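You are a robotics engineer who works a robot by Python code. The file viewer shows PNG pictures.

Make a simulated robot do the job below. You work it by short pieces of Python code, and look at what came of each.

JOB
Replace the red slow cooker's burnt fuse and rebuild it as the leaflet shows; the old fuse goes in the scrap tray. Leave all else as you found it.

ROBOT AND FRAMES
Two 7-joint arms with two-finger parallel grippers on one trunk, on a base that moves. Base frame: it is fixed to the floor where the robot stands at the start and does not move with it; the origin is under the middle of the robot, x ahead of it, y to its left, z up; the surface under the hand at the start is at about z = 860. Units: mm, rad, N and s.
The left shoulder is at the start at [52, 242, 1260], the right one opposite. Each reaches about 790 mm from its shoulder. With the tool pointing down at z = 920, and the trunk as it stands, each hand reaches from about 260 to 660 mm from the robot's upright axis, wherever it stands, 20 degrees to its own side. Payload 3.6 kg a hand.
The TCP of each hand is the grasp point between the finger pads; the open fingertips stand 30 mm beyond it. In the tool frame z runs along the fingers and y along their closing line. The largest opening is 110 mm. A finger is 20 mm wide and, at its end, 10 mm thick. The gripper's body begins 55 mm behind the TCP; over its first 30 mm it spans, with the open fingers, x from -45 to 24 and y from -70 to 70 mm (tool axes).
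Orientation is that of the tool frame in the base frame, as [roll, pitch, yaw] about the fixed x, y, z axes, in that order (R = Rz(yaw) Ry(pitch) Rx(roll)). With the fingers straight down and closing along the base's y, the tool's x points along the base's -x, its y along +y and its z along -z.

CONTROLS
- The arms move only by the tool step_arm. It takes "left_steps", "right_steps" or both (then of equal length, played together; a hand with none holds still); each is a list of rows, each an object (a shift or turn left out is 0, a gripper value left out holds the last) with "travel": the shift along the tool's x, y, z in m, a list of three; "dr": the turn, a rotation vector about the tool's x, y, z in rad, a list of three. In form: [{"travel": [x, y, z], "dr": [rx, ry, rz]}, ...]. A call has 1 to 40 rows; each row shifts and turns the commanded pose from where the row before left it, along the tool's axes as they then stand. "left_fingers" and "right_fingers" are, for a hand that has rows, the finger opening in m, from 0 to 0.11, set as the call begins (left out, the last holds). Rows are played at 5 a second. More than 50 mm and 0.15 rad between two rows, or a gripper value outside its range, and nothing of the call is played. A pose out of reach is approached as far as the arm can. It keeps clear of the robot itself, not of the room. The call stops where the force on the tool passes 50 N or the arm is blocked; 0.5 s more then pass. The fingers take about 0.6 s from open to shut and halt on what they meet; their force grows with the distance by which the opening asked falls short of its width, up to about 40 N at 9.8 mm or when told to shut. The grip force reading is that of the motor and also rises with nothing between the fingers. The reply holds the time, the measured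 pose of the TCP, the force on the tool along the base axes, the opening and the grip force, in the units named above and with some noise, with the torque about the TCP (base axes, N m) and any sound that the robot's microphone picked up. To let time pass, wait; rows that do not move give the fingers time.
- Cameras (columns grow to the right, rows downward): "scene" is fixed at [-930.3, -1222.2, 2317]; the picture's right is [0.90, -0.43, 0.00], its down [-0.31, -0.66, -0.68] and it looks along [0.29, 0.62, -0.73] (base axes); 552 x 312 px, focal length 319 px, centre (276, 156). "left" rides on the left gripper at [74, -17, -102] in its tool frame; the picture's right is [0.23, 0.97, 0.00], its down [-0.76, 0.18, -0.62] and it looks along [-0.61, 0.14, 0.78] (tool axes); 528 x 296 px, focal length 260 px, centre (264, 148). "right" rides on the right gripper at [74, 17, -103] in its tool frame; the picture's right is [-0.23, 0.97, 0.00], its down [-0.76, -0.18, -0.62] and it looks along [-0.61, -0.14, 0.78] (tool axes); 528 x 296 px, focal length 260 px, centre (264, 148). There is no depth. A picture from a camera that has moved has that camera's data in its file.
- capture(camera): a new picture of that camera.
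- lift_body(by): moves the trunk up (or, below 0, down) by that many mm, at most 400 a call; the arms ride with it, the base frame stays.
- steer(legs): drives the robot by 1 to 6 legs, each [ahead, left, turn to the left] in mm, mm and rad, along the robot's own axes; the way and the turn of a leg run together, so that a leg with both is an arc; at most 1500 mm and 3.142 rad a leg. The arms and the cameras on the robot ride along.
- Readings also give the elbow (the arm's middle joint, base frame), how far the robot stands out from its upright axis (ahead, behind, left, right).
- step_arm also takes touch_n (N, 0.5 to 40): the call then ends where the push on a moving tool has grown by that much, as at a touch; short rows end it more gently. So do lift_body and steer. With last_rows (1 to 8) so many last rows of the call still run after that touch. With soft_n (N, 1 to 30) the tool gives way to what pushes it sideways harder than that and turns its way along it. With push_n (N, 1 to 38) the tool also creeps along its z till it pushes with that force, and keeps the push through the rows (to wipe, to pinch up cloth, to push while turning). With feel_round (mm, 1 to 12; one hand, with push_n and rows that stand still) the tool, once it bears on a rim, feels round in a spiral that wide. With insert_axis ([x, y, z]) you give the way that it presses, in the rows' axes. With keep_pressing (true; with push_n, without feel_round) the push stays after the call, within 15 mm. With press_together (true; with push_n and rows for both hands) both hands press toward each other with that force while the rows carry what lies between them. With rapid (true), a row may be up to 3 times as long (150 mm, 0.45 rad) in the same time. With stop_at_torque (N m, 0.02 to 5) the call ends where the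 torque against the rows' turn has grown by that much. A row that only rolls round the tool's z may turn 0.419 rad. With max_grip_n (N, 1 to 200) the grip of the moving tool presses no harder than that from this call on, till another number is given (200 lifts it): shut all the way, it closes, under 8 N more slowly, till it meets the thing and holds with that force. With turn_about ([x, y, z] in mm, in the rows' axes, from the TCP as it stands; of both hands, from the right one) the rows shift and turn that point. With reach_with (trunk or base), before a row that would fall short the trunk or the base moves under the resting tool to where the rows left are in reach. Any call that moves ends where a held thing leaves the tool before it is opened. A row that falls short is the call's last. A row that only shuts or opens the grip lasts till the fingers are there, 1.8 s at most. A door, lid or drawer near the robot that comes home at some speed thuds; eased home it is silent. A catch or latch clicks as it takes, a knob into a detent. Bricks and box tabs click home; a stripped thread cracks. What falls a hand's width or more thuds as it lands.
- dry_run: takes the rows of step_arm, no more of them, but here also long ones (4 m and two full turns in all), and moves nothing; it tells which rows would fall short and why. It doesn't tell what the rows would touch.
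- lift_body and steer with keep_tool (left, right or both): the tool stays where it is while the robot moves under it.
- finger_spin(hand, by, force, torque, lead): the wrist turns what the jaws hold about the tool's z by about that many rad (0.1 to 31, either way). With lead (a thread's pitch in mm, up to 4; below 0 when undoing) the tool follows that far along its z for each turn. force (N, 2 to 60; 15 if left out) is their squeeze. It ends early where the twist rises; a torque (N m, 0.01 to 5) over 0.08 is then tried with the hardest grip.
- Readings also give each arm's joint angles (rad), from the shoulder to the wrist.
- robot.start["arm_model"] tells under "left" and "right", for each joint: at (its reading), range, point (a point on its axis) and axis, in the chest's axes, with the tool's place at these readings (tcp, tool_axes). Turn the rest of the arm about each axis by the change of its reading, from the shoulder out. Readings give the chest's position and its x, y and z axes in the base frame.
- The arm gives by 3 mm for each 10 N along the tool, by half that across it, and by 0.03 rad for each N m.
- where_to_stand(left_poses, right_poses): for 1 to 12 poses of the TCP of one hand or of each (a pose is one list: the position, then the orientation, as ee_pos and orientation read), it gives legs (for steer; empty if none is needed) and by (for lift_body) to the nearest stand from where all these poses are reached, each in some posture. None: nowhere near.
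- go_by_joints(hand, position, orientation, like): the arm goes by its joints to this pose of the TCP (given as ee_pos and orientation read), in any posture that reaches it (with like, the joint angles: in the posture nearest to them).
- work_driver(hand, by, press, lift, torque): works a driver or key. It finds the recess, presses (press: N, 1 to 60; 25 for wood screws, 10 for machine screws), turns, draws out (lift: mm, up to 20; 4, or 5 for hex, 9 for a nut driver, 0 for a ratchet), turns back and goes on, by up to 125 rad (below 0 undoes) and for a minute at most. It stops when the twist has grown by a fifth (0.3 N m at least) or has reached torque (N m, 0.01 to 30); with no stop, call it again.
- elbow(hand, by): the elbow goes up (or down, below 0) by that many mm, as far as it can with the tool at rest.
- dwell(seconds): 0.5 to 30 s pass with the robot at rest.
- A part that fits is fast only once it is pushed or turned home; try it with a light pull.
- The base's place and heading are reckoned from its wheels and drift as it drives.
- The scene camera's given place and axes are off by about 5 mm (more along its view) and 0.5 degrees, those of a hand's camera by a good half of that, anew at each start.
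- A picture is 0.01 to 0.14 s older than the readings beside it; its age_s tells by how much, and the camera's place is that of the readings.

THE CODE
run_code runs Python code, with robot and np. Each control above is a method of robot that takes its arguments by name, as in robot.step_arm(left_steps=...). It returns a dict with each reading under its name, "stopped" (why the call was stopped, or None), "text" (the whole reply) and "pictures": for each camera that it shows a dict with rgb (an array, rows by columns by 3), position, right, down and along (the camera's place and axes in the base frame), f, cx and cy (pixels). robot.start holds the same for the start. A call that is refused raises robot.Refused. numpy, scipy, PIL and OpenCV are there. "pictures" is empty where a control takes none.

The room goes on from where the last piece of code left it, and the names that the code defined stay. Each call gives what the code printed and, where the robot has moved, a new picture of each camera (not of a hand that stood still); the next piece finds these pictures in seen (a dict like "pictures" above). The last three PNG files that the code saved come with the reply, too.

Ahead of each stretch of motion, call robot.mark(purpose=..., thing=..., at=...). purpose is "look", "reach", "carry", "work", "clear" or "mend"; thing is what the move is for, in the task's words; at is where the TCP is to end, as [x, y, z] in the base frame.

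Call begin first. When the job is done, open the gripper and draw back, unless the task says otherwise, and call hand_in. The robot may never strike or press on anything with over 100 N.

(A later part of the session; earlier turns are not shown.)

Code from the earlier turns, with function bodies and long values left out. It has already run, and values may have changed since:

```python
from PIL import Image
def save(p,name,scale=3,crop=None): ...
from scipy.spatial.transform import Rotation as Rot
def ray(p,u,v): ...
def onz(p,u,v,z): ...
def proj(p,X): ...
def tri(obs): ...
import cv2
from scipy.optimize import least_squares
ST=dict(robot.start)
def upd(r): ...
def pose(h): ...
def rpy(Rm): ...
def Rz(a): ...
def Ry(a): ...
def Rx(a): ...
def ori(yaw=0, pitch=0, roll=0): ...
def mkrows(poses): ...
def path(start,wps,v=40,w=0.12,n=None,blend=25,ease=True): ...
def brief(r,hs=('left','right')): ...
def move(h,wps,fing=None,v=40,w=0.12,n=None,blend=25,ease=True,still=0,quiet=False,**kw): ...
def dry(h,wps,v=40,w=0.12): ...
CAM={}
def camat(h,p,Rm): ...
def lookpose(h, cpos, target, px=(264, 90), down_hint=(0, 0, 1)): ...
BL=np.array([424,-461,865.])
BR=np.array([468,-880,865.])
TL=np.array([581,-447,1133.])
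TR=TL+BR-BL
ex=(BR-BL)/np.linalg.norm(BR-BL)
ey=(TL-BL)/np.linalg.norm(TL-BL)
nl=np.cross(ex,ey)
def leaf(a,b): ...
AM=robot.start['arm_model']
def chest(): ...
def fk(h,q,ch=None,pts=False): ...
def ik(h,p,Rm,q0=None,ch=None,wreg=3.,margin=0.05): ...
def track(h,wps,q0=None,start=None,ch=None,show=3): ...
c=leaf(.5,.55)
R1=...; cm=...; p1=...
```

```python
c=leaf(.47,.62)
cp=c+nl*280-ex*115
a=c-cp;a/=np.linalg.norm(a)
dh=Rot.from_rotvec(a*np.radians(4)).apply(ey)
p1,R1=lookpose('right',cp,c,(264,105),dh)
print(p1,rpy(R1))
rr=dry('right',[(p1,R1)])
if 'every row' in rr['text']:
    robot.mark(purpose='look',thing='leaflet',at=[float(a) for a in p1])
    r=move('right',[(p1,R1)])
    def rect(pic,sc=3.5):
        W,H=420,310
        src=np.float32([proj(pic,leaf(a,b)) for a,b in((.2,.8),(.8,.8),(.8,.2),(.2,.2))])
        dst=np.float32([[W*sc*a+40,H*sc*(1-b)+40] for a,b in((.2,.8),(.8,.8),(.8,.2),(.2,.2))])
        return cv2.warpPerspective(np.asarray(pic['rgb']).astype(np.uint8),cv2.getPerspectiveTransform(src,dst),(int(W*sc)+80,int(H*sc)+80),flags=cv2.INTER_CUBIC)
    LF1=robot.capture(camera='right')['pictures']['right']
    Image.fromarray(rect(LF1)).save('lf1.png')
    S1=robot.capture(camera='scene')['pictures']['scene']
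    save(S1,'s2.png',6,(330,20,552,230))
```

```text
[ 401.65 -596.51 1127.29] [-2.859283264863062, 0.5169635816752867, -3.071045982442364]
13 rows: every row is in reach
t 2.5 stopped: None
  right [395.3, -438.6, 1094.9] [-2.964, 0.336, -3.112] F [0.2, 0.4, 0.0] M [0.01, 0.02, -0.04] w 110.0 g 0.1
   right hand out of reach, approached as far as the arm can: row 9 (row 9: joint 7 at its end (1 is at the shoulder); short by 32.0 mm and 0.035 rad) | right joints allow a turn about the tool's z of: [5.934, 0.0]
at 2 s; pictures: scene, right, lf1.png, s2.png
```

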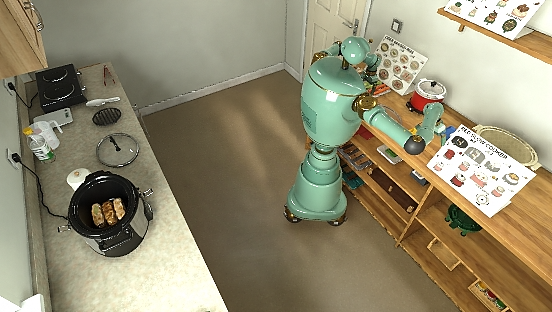

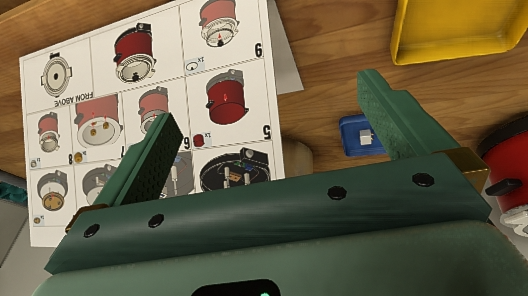

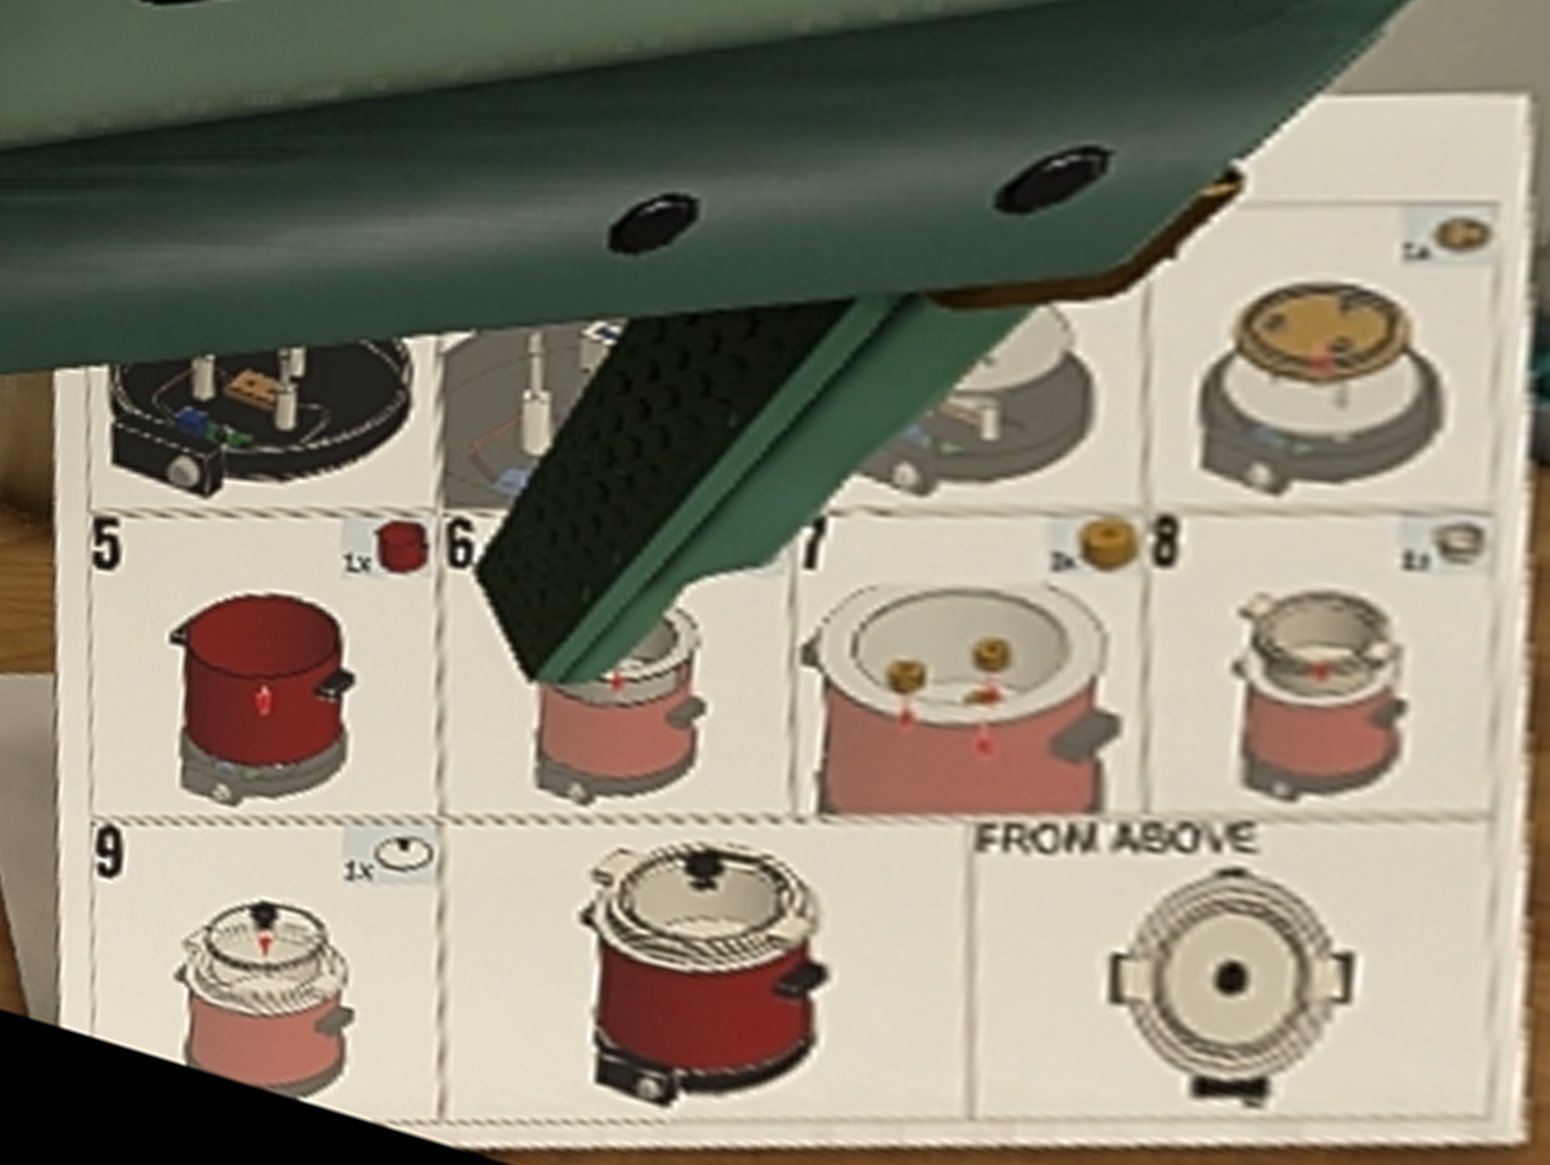

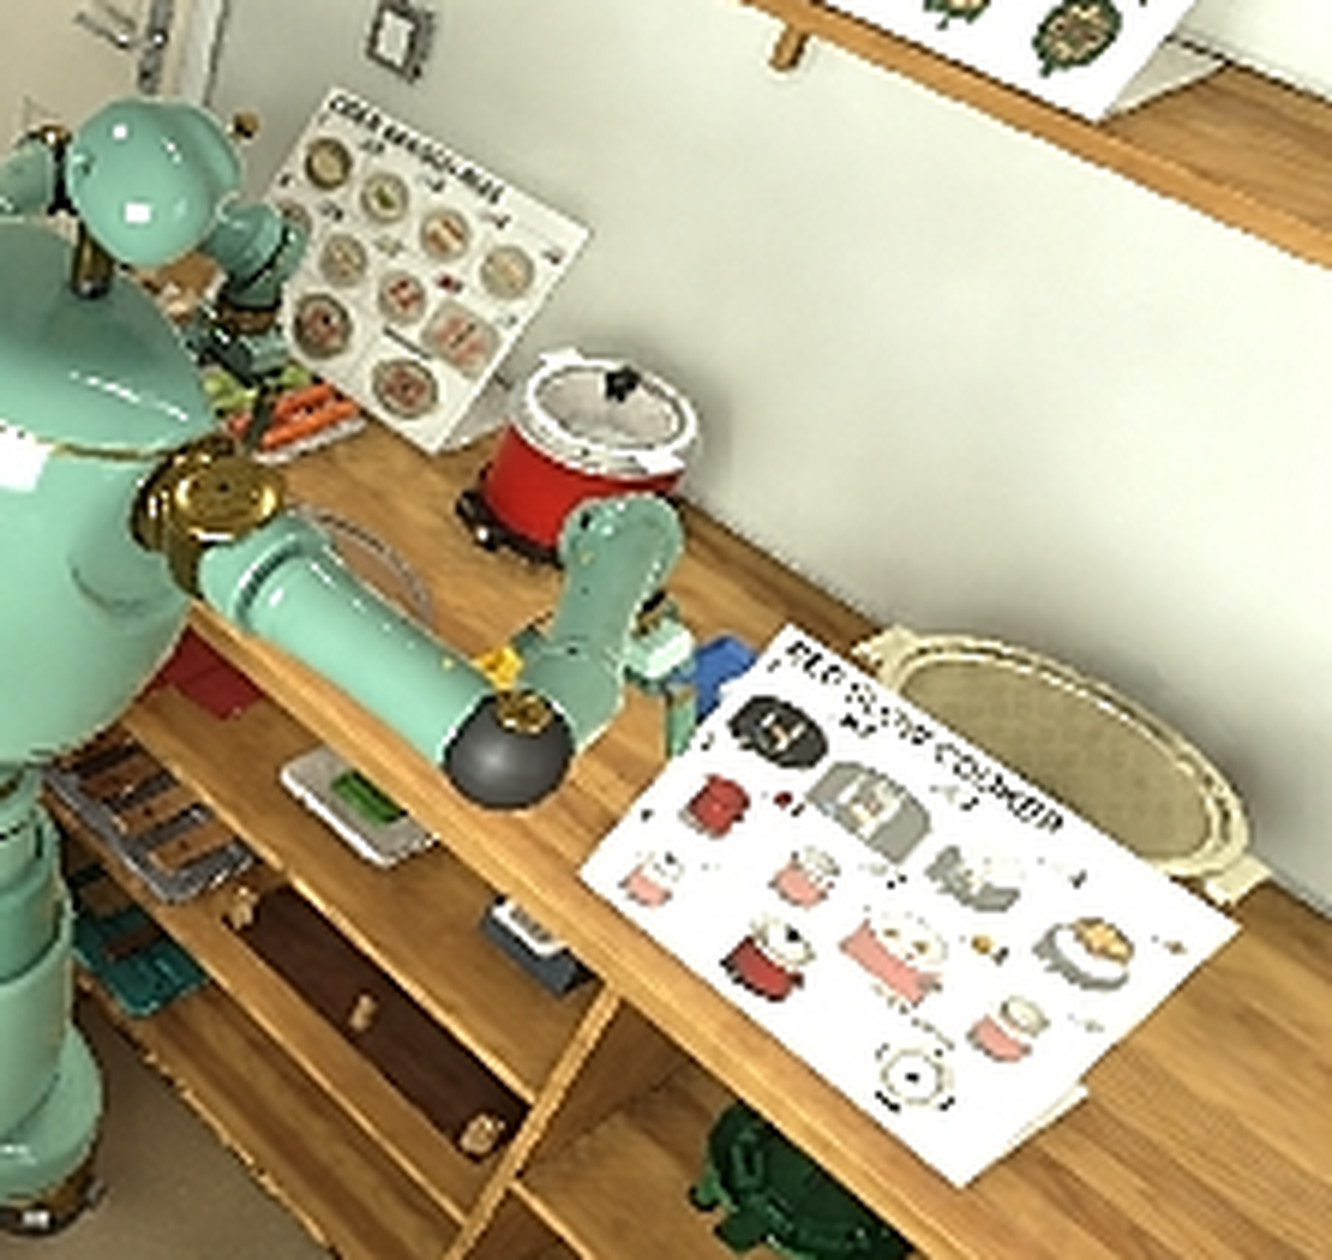

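```python
print(ST['right_joint angles'],ST['right_elbow'],ST['chest position'],ST['chest axes'])
def saver(p,name,scale=3,crop=None):
    im=Image.fromarray(np.asarray(p['rgb']).astype(np.uint8))
    if crop: im=im.crop(crop)
    im=im.resize((int(im.width*scale),int(im.height*scale)),Image.LANCZOS).rotate(180)
    im.save(name)
saver(LF1,'r.png',3)
saver(LF1,'r2.png',8,(325,95,410,175))
c=leaf(.42,.70)
for cp in ([345,-500,1185],[330,-520,1160],[360,-530,1200],[345,-480,1150]):
  for rl in (0,-15):
    cp=np.array(cp,float);a=c-cp;a/=np.linalg.norm(a)
    dh=Rot.from_rotvec(a*np.radians(rl)).apply(ey)
    p1,R1=lookpose('right',cp,c,(264,60),dh)
    cm=camat('right',p1,R1)
    print(cp,rl,p1,np.array(rpy(R1)),[proj(cm,leaf(a,b)).round() for a,b in((.12,.85),(.37,.85),(.62,.85),(.37,.45),(.62,.6))],ik('right',p1,R1), 'tip gap',(p1+R1[:,2]*30-BL)@nl)
    dry('right',[(p1,R1)])
```

```text
[1.981, 1.564, -1.852, 2.197, -2.41, 1.723, -3.016] [85.0, -554.3, 1261.2] [31.9, -1.2, 1260.9] [[0.996, 0.0, -0.0888], [0.0001, 1.0, 0.0003], [0.0888, -0.0003, 0.996]]
[ 345. -500. 1185.] 0 [ 455.09 -554.22 1156.08] [-2.64  0.58 -3.06] [array([397., 115.]), array([282., 108.]), array([206., 103.]), array([284., -33.]), array([202.,  34.])] (array([ 2.64,  1.49, -2.52,  1.96, -2.67,  1.54, -2.95]), np.float64(16.253549306877073), np.float64(0.04084750357243937)) tip gap 105.91086255811784
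6 rows: right hand would fall short: row 2, 3, 4, 5 (row 2: joint 3, 7 at its end (1 is at the shoulder); short by 27.0 mm and 0.07 rad; another posture of the arm reaches the last pose; with reach_with the robot looks for a place from which the rows are in reach)
[ 345. -500. 1185.] -15 [ 457.7  -546.25 1152.52] [-2.45  0.43 -2.84] [array([374., 146.]), array([269., 111.]), array([196.,  86.]), array([306., -24.]), array([209.,  17.])] (array([ 2.51,  1.36, -2.52,  1.98, -2.79,  1.56, -2.95]), np.float64(31.668712751990054), np.float64(0.0845434019852604)) tip gap 102.54205779993366
6 rows: right hand would fall short: row 1, 2, 3, 4, 5, 6 (row 1: joint 7 at its end (1 is at the shoulder); short by 11.0 mm and 0.035 rad; another posture of the arm reaches the last pose; with reach_with the robot looks for a place from which the rows are in reach)
[ 330. -520. 1160.] 0 [ 446.39 -565.16 1142.37] [-2.62  0.68 -2.96] [array([398., 122.]), array([282., 109.]), array([202., 100.]), array([286., -38.]), array([196.,  28.])] (array([ 1.19,  1.69, -1.11,  2.01, -2.59,  1.26, -2.95]), np.float64(0.3718561027558132), np.float64(0.001724271745238715)) tip gap 105.55694131016685
6 rows: every row is in reach
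[ 330. -520. 1160.] -15 [ 448.68 -557.01 1138.99] [-2.4   0.51 -2.74] [array([374., 153.]), array([270., 112.]), array([193.,  82.]), array([309., -28.]), array([205.,  10.])] (array([ 2.5 ,  1.47, -2.52,  1.98, -2.81,  1.39, -2.95]), np.float64(39.5769061760967), np.float64(0.0732360893253124)) tip gap 102.42818647753705
7 rows: right hand would fall short: row 1, 2, 3, 4, 5, 6, 7 (row 1: joint 7 at its end (1 is at the shoulder); short by 10.0 mm and 0.035 rad; another posture of the arm reaches the last pose; with reach_with the robot looks for a place from which the rows are in reach)
[ 360. -530. 1200.] 0 [ 470.68 -574.48 1159.16] [-2.74  0.51 -3.04] [array([411., 112.]), array([284., 110.]), array([197., 109.]), array([286., -37.]), array([194.,  35.])] (array([ 2.58,  1.4 , -2.52,  1.81, -2.48,  1.39, -2.95]), np.float64(31.41952396233101), np.float64(0.10047321473795318)) tip gap 95.49118499879775
6 rows: right hand would fall short: row 1, 2, 3, 4, 5, 6 (row 1: joint 7 at its end (1 is at the shoulder); short by 14.0 mm and 0.017 rad; another posture of the arm reaches the last pose; with reach_with the robot looks for a place from which the rows are in reach)
[ 360. -530. 1200.] -15 [ 472.52 -566.12 1156.05] [-2.55  0.38 -2.81] [array([387., 146.]), array([271., 113.]), array([186.,  89.]), array([308., -26.]), array([201.,  16.])] (array([ 2.47,  1.31, -2.52,  1.86, -2.63,  1.41, -2.95]), np.float64(47.033883399959976), np.float64(0.1499642250331863)) tip gap 92.73475464983139
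6 rows: right hand would fall short: row 1, 2, 3, 4, 5, 6 (row 1: joint 7 at its end (1 is at the shoulder); short by 14.0 mm and 0.035 rad; another posture of the arm reaches the last pose; with reach_with the robot looks for a place from which the rows are in reach)
[ 345. -480. 1150.] 0 [ 453.89 -542.25 1137.19] [-2.52  0.67 -3.04] [array([392., 127.]), array([280., 109.]), array([211.,  98.]), array([284., -38.]), array([206.,  29.])] (array([ 0.06,  1.7 , -0.06,  2.07, -2.81,  1.46, -2.72]), np.float64(0.8667330388561864), np.float64(0.0017473715815170287)) tip gap 97.01726191540445
7 rows: right hand would fall short: row 7 (row 7: joint 5 at its end (1 is at the shoulder); short by 7.0 mm and 0.035 rad; another posture of the arm reaches the last pose; with reach_with the robot looks for a place from which the rows are in reach)
[ 345. -480. 1150.] -15 [ 457.29 -534.81 1133.19] [-2.32  0.49 -2.83] [array([367., 156.]), array([268., 112.]), array([202.,  82.]), array([307., -28.]), array([214.,  13.])] (array([ 2.5 ,  1.36, -2.52,  1.98, -2.81,  1.58, -2.95]), np.float64(20.73459437690161), np.float64(0.07238057900834446)) tip gap 93.03615319296523
7 rows: right hand would fall short: row 6, 7 (row 6: joint 3, 5, 7 at its end (1 is at the shoulder); short by 16.0 mm and 0.087 rad; another posture of the arm reaches the last pose; with reach_with the robot looks for a place from which the rows are in reach)
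at 2 s; pictures: scene, r.png, r2.png
```

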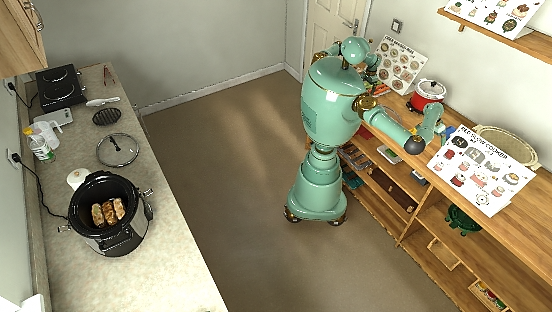

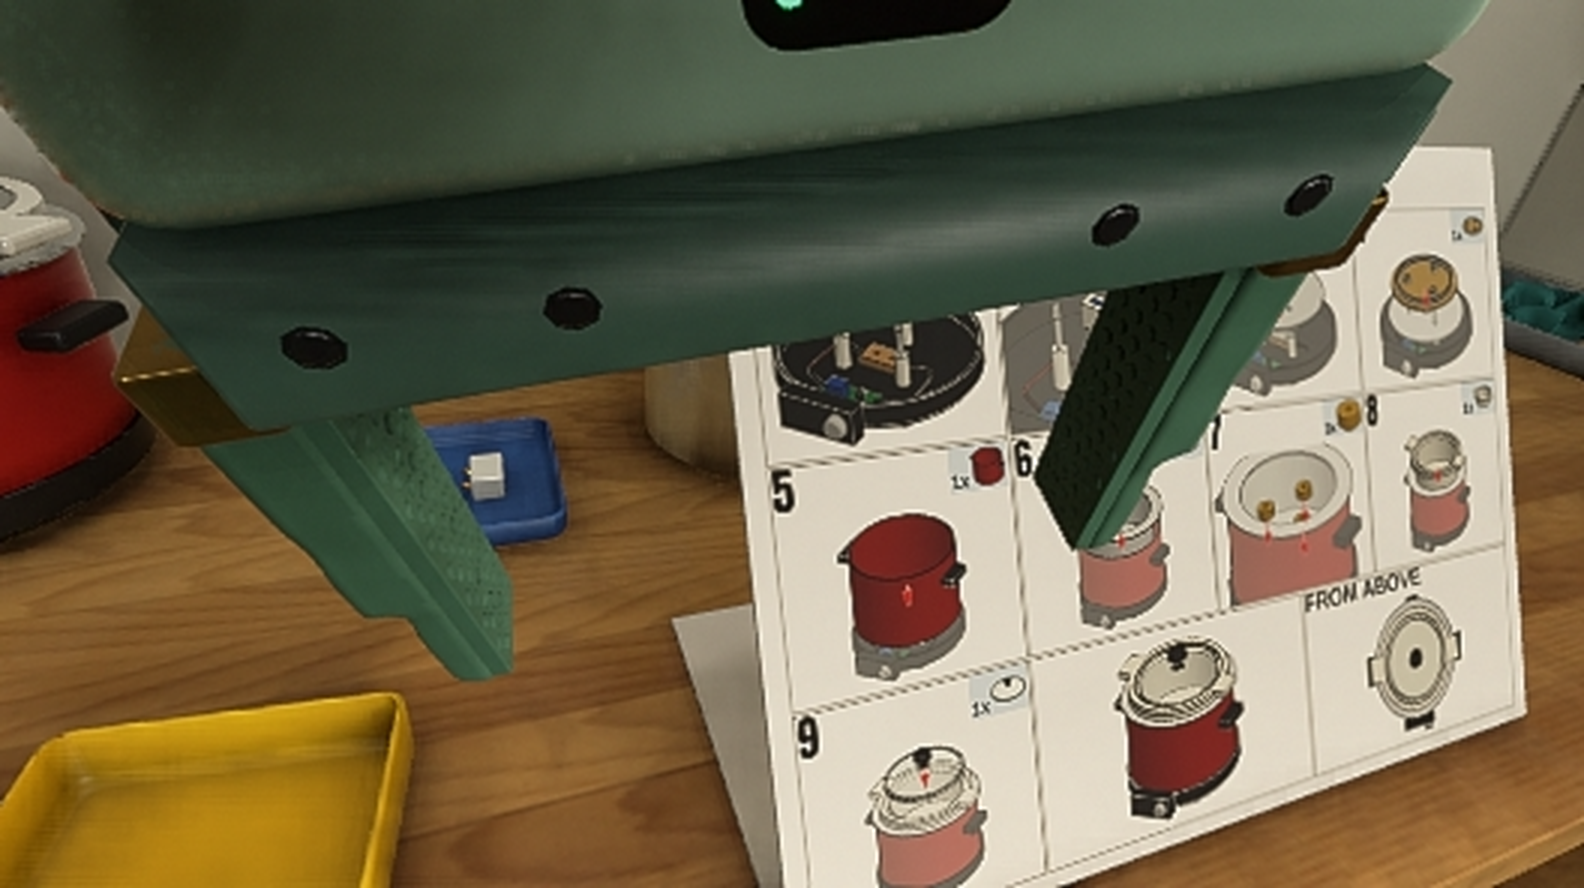

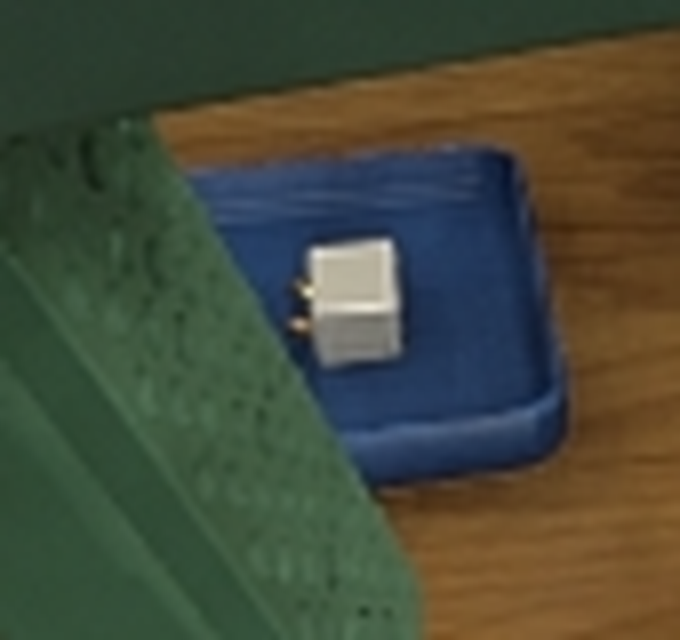

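```python
c=leaf(.40,.66)
for cp in ([330,-520,1160],[340,-510,1160],[330,-490,1150]):
  for rl in (10,20,30):
    cp=np.array(cp,float);a=c-cp;a/=np.linalg.norm(a)
    dh=Rot.from_rotvec(a*np.radians(rl)).apply(ey)
    p1,R1=lookpose('right',cp,c,(255,65),dh)
    cm=camat('right',p1,R1)
    print(cp,rl,p1,np.array(rpy(R1)),[proj(cm,leaf(a,b)).round() for a,b in((.12,.85),(.37,.85),(.62,.85),(.37,.45),(.62,.6))],ik('right',p1,R1), 'tip gap',(p1+R1[:,2]*30-BL)@nl)
    dry('right',[(p1,R1)])
```

```text
[ 330. -520. 1160.] 10 [ 445.16 -564.6  1134.58] [-2.85  0.7  -3.14] [array([391., 116.]), array([276., 123.]), array([196., 128.]), array([255., -15.]), array([179.,  61.])] (array([ 1.33,  1.7 , -1.22,  1.95, -2.39,  1.2 , -2.95]), np.float64(0.37206947515798805), np.float64(0.001745871767808076)) tip gap 101.58248616596025
6 rows: every row is in reach
[ 330. -520. 1160.] 20 [ 443.11 -569.95 1135.35] [-3.05  0.75  2.93] [array([401.,  91.]), array([285., 119.]), array([208., 137.]), array([241., -14.]), array([181.,  74.])] (array([ 2.07,  1.73, -1.88,  1.92, -2.36,  1.23, -2.95]), np.float64(0.024140875858243163), np.float64(8.155984899423187e-05)) tip gap 103.41165319211541
6 rows: every row is in reach
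[ 330. -520. 1160.] 30 [ 440.63 -575.16 1135.22] [3.02 0.77 2.71] [array([408.,  64.]), array([294., 113.]), array([221., 144.]), array([229., -10.]), array([184.,  88.])] (array([ 2.11,  1.77, -1.91,  1.9 , -2.27,  1.16, -2.85]), np.float64(0.028602267759134655), np.float64(9.857699287623366e-05)) tip gap 105.20928885472668
7 rows: every row is in reach
[ 340. -510. 1160.] 10 [ 452.55 -560.23 1133.45] [-2.83  0.68  3.11] [array([394., 118.]), array([276., 124.]), array([198., 129.]), array([254., -16.]), array([181.,  61.])] (array([ 1.7 ,  1.64, -1.56,  1.95, -2.49,  1.33, -2.95]), np.float64(0.2686857425913651), np.float64(0.001204587949406562)) tip gap 94.98461105989651
6 rows: every row is in reach
[ 340. -510. 1160.] 20 [ 450.28 -565.47 1134.34] [-3.02  0.73  2.91] [array([405.,  92.]), array([286., 120.]), array([210., 137.]), array([241., -15.]), array([183.,  75.])] (array([ 2.04,  1.68, -1.87,  1.92, -2.42,  1.28, -2.87]), np.float64(0.022933980924896565), np.float64(7.06253525726492e-05)) tip gap 96.97864434206679
6 rows: every row is in reach
[ 340. -510. 1160.] 30 [ 447.56 -570.57 1134.35] [3.05 0.76 2.68] [array([411.,  65.]), array([294., 114.]), array([223., 144.]), array([228., -11.]), array([186.,  87.])] (array([ 2.08,  1.72, -1.9 ,  1.91, -2.34,  1.2 , -2.76]), np.float64(0.027810328785436784), np.float64(9.12027241519599e-05)) tip gap 98.9515341995559
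7 rows: every row is in reach
[ 330. -490. 1150.] 10 [ 441.35 -546.05 1131.1 ] [-2.77  0.73  3.11] [array([384., 120.]), array([275., 122.]), array([203., 123.]), array([254., -13.]), array([187.,  59.])] (array([ 2.  ,  1.68, -1.87,  2.06, -2.67,  1.4 , -2.85]), np.float64(0.017485836307489646), np.float64(6.923389656235651e-05)) tip gap 102.51194305589547
6 rows: every row is in reach
[ 330. -490. 1150.] 20 [ 438.81 -551.14 1132.15] [-2.97  0.79  2.9 ] [array([394.,  97.]), array([284., 117.]), array([214., 131.]), array([241., -12.]), array([188.,  71.])] (array([ 2.04,  1.72, -1.89,  2.05, -2.59,  1.31, -2.73]), np.float64(0.02302362231939854), np.float64(8.985959159140699e-05)) tip gap 104.72077975839558
6 rows: every row is in reach
[ 330. -490. 1150.] 30 [ 435.88 -556.11 1132.27] [3.08 0.82 2.67] [array([401.,  71.]), array([292., 112.]), array([226., 137.]), array([229.,  -8.]), array([191.,  83.])] (array([ 2.09,  1.77, -1.93,  2.04, -2.51,  1.23, -2.62]), np.float64(0.028982203242756157), np.float64(0.00011220017851105162)) tip gap 106.87783964860897
7 rows: every row is in reach
at 2 s; pictures: scene
```

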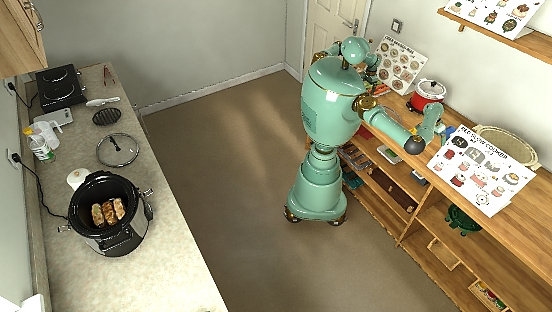

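```python
c=leaf(.42,.62)
cp=np.array([335,-505,1160.]);a=c-cp;a/=np.linalg.norm(a)
dh=Rot.from_rotvec(a*np.radians(20)).apply(ey)
p1,R1=lookpose('right',cp,c,(258,80),dh)
rr=dry('right',[(p1,R1)])
if 'every row' in rr['text']:
    robot.mark(purpose='look',thing='leaflet',at=[float(a) for a in p1])
    r=move('right',[(p1,R1)],v=30,w=0.1)
    def avg(cam,n=5):
        ps=[robot.capture(camera=cam)['pictures'][cam] for i in range(n)]
        q=dict(ps[-1]);q['rgb']=np.clip(np.mean([np.asarray(p['rgb'],float) for p in ps],0)+.5,0,255).astype(np.uint8)
        for k in('position','right','down','along'): q[k]=np.mean([p[k] for p in ps],0)
        return q
    LF2=avg('right')
    Image.fromarray(rect(LF2)).save('lf2.png')
    saver(LF2,'r2.png',7,(170,0,390,190))
```

```text
6 rows: every row is in reach
t 4.4 stopped: None
  right [437.2, -567.9, 1122.8] [-3.027, 0.654, 2.852] F [-0.2, -0.1, -0.7] M [0.0, -0.02, 0.03] w 110.0 g 0.1
   right joints allow a turn about the tool's z of: [5.934, 0.0]
at 4 s; pictures: scene, right, lf2.png, r2.png
```

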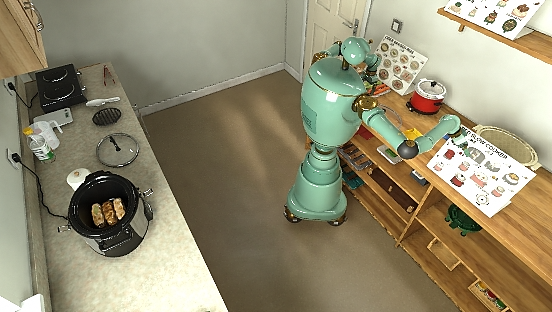

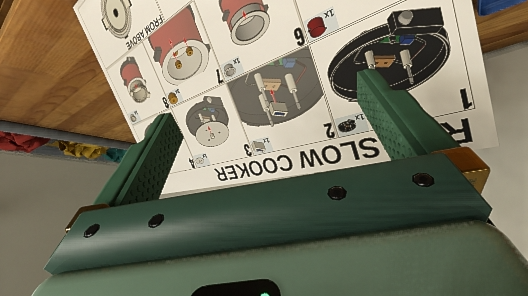

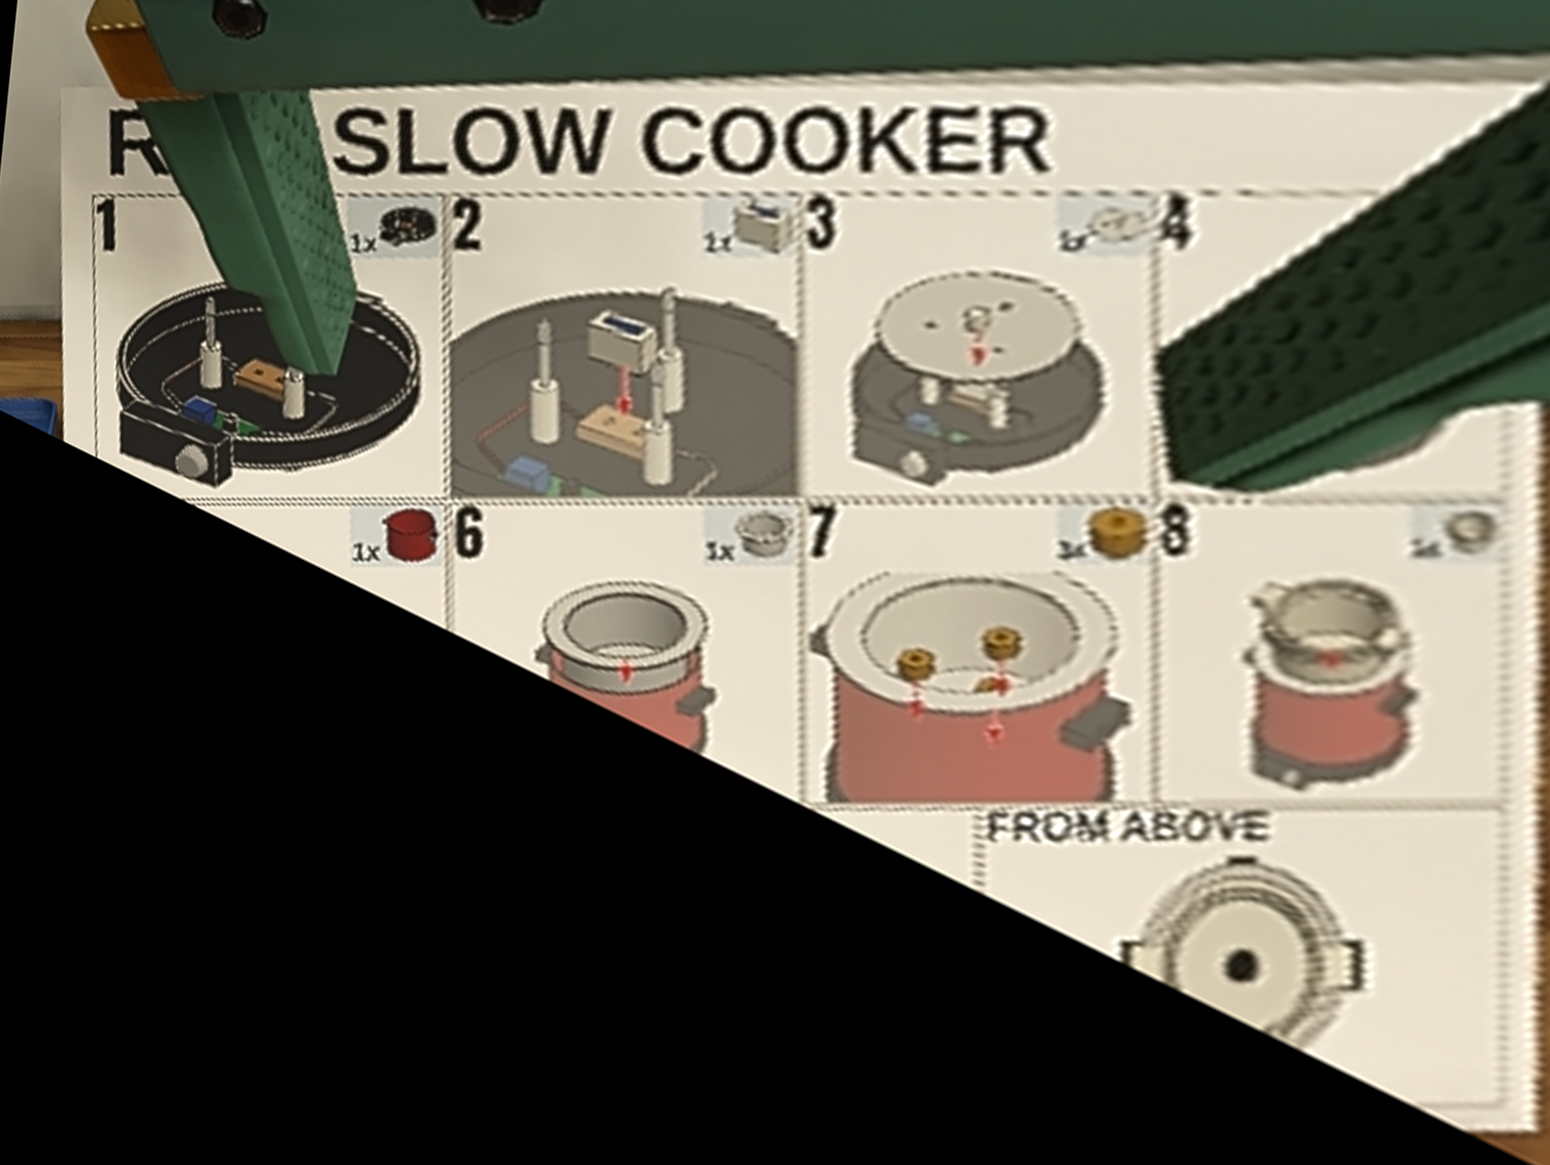

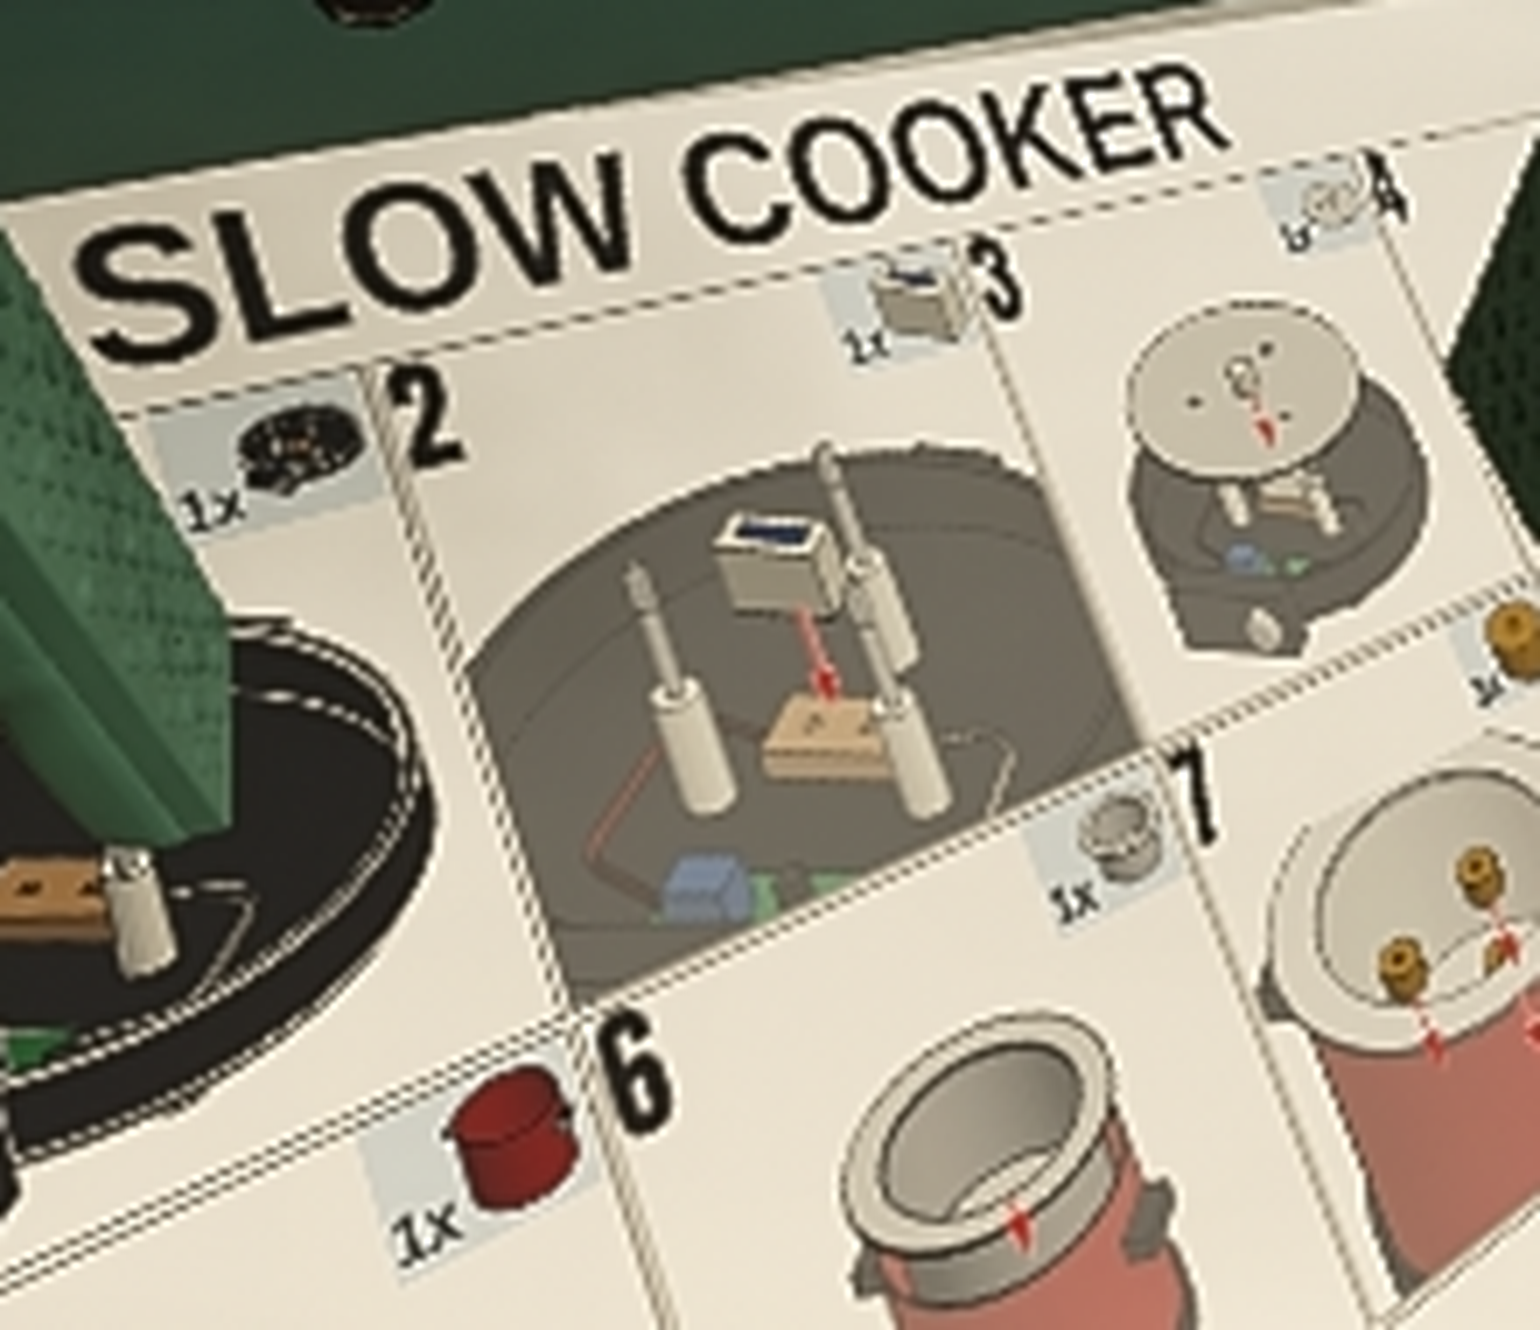

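```python
S2=avg('scene',8)
def grid(p,name,scale,crop,step=10,marks=None,rot=False):
    from PIL import ImageDraw
    im=Image.fromarray(np.asarray(p['rgb']).astype(np.uint8)).crop(crop)
    im=im.resize((int(im.width*scale),int(im.height*scale)),Image.BICUBIC)
    d=ImageDraw.Draw(im)
    x0,y0,x1,y1=crop
    for u in range((x0//step+1)*step,x1,step):
        d.line([((u-x0)*scale,0),((u-x0)*scale,8)],fill=(0,255,255));d.text(((u-x0)*scale+2,8),str(u),fill=(0,255,255))
        for v in range((y0//step+1)*step,y1,step):
            X,Y=(u-x0)*scale,(v-y0)*scale;d.point([(X,Y),(X+1,Y),(X-1,Y),(X,Y+1),(X,Y-1)],fill=(0,255,255))
    for v in range((y0//step+1)*step,y1,step):
        d.line([(0,(v-y0)*scale),(8,(v-y0)*scale)],fill=(0,255,255));d.text((10,(v-y0)*scale-5),str(v),fill=(0,255,255))
    for m in (marks or []):
        m=np.atleast_2d(m)
        q=np.array([proj(p,X) for X in m]);q=(q-[x0,y0])*scale
        if len(q)==1:
            X,Y=q[0];d.line([(X-6,Y),(X+6,Y)],fill=(255,0,255));d.line([(X,Y-6),(X,Y+6)],fill=(255,0,255))
        else:
            for X,Y in q: d.ellipse([X-1,Y-1,X+1,Y+1],fill=(255,0,255))
    if rot: im=im.rotate(180)
    im.save(name)
def circ(c,r,n=72,Rm=np.eye(3)):
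    t=np.linspace(0,2*np.pi,n,endpoint=False);return np.array(c,float)+(Rm@np.c_[r*np.cos(t),r*np.sin(t),0*t].T).T
grid(S2,'a.png',16,(395,65,470,140),5)
grid(LF1,'b.png',8,(440,90,528,250),10)
save(S2,'c.png',6,(330,20,552,230))
```

```text
at 4 s; pictures: a.png, b.png, c.png
```

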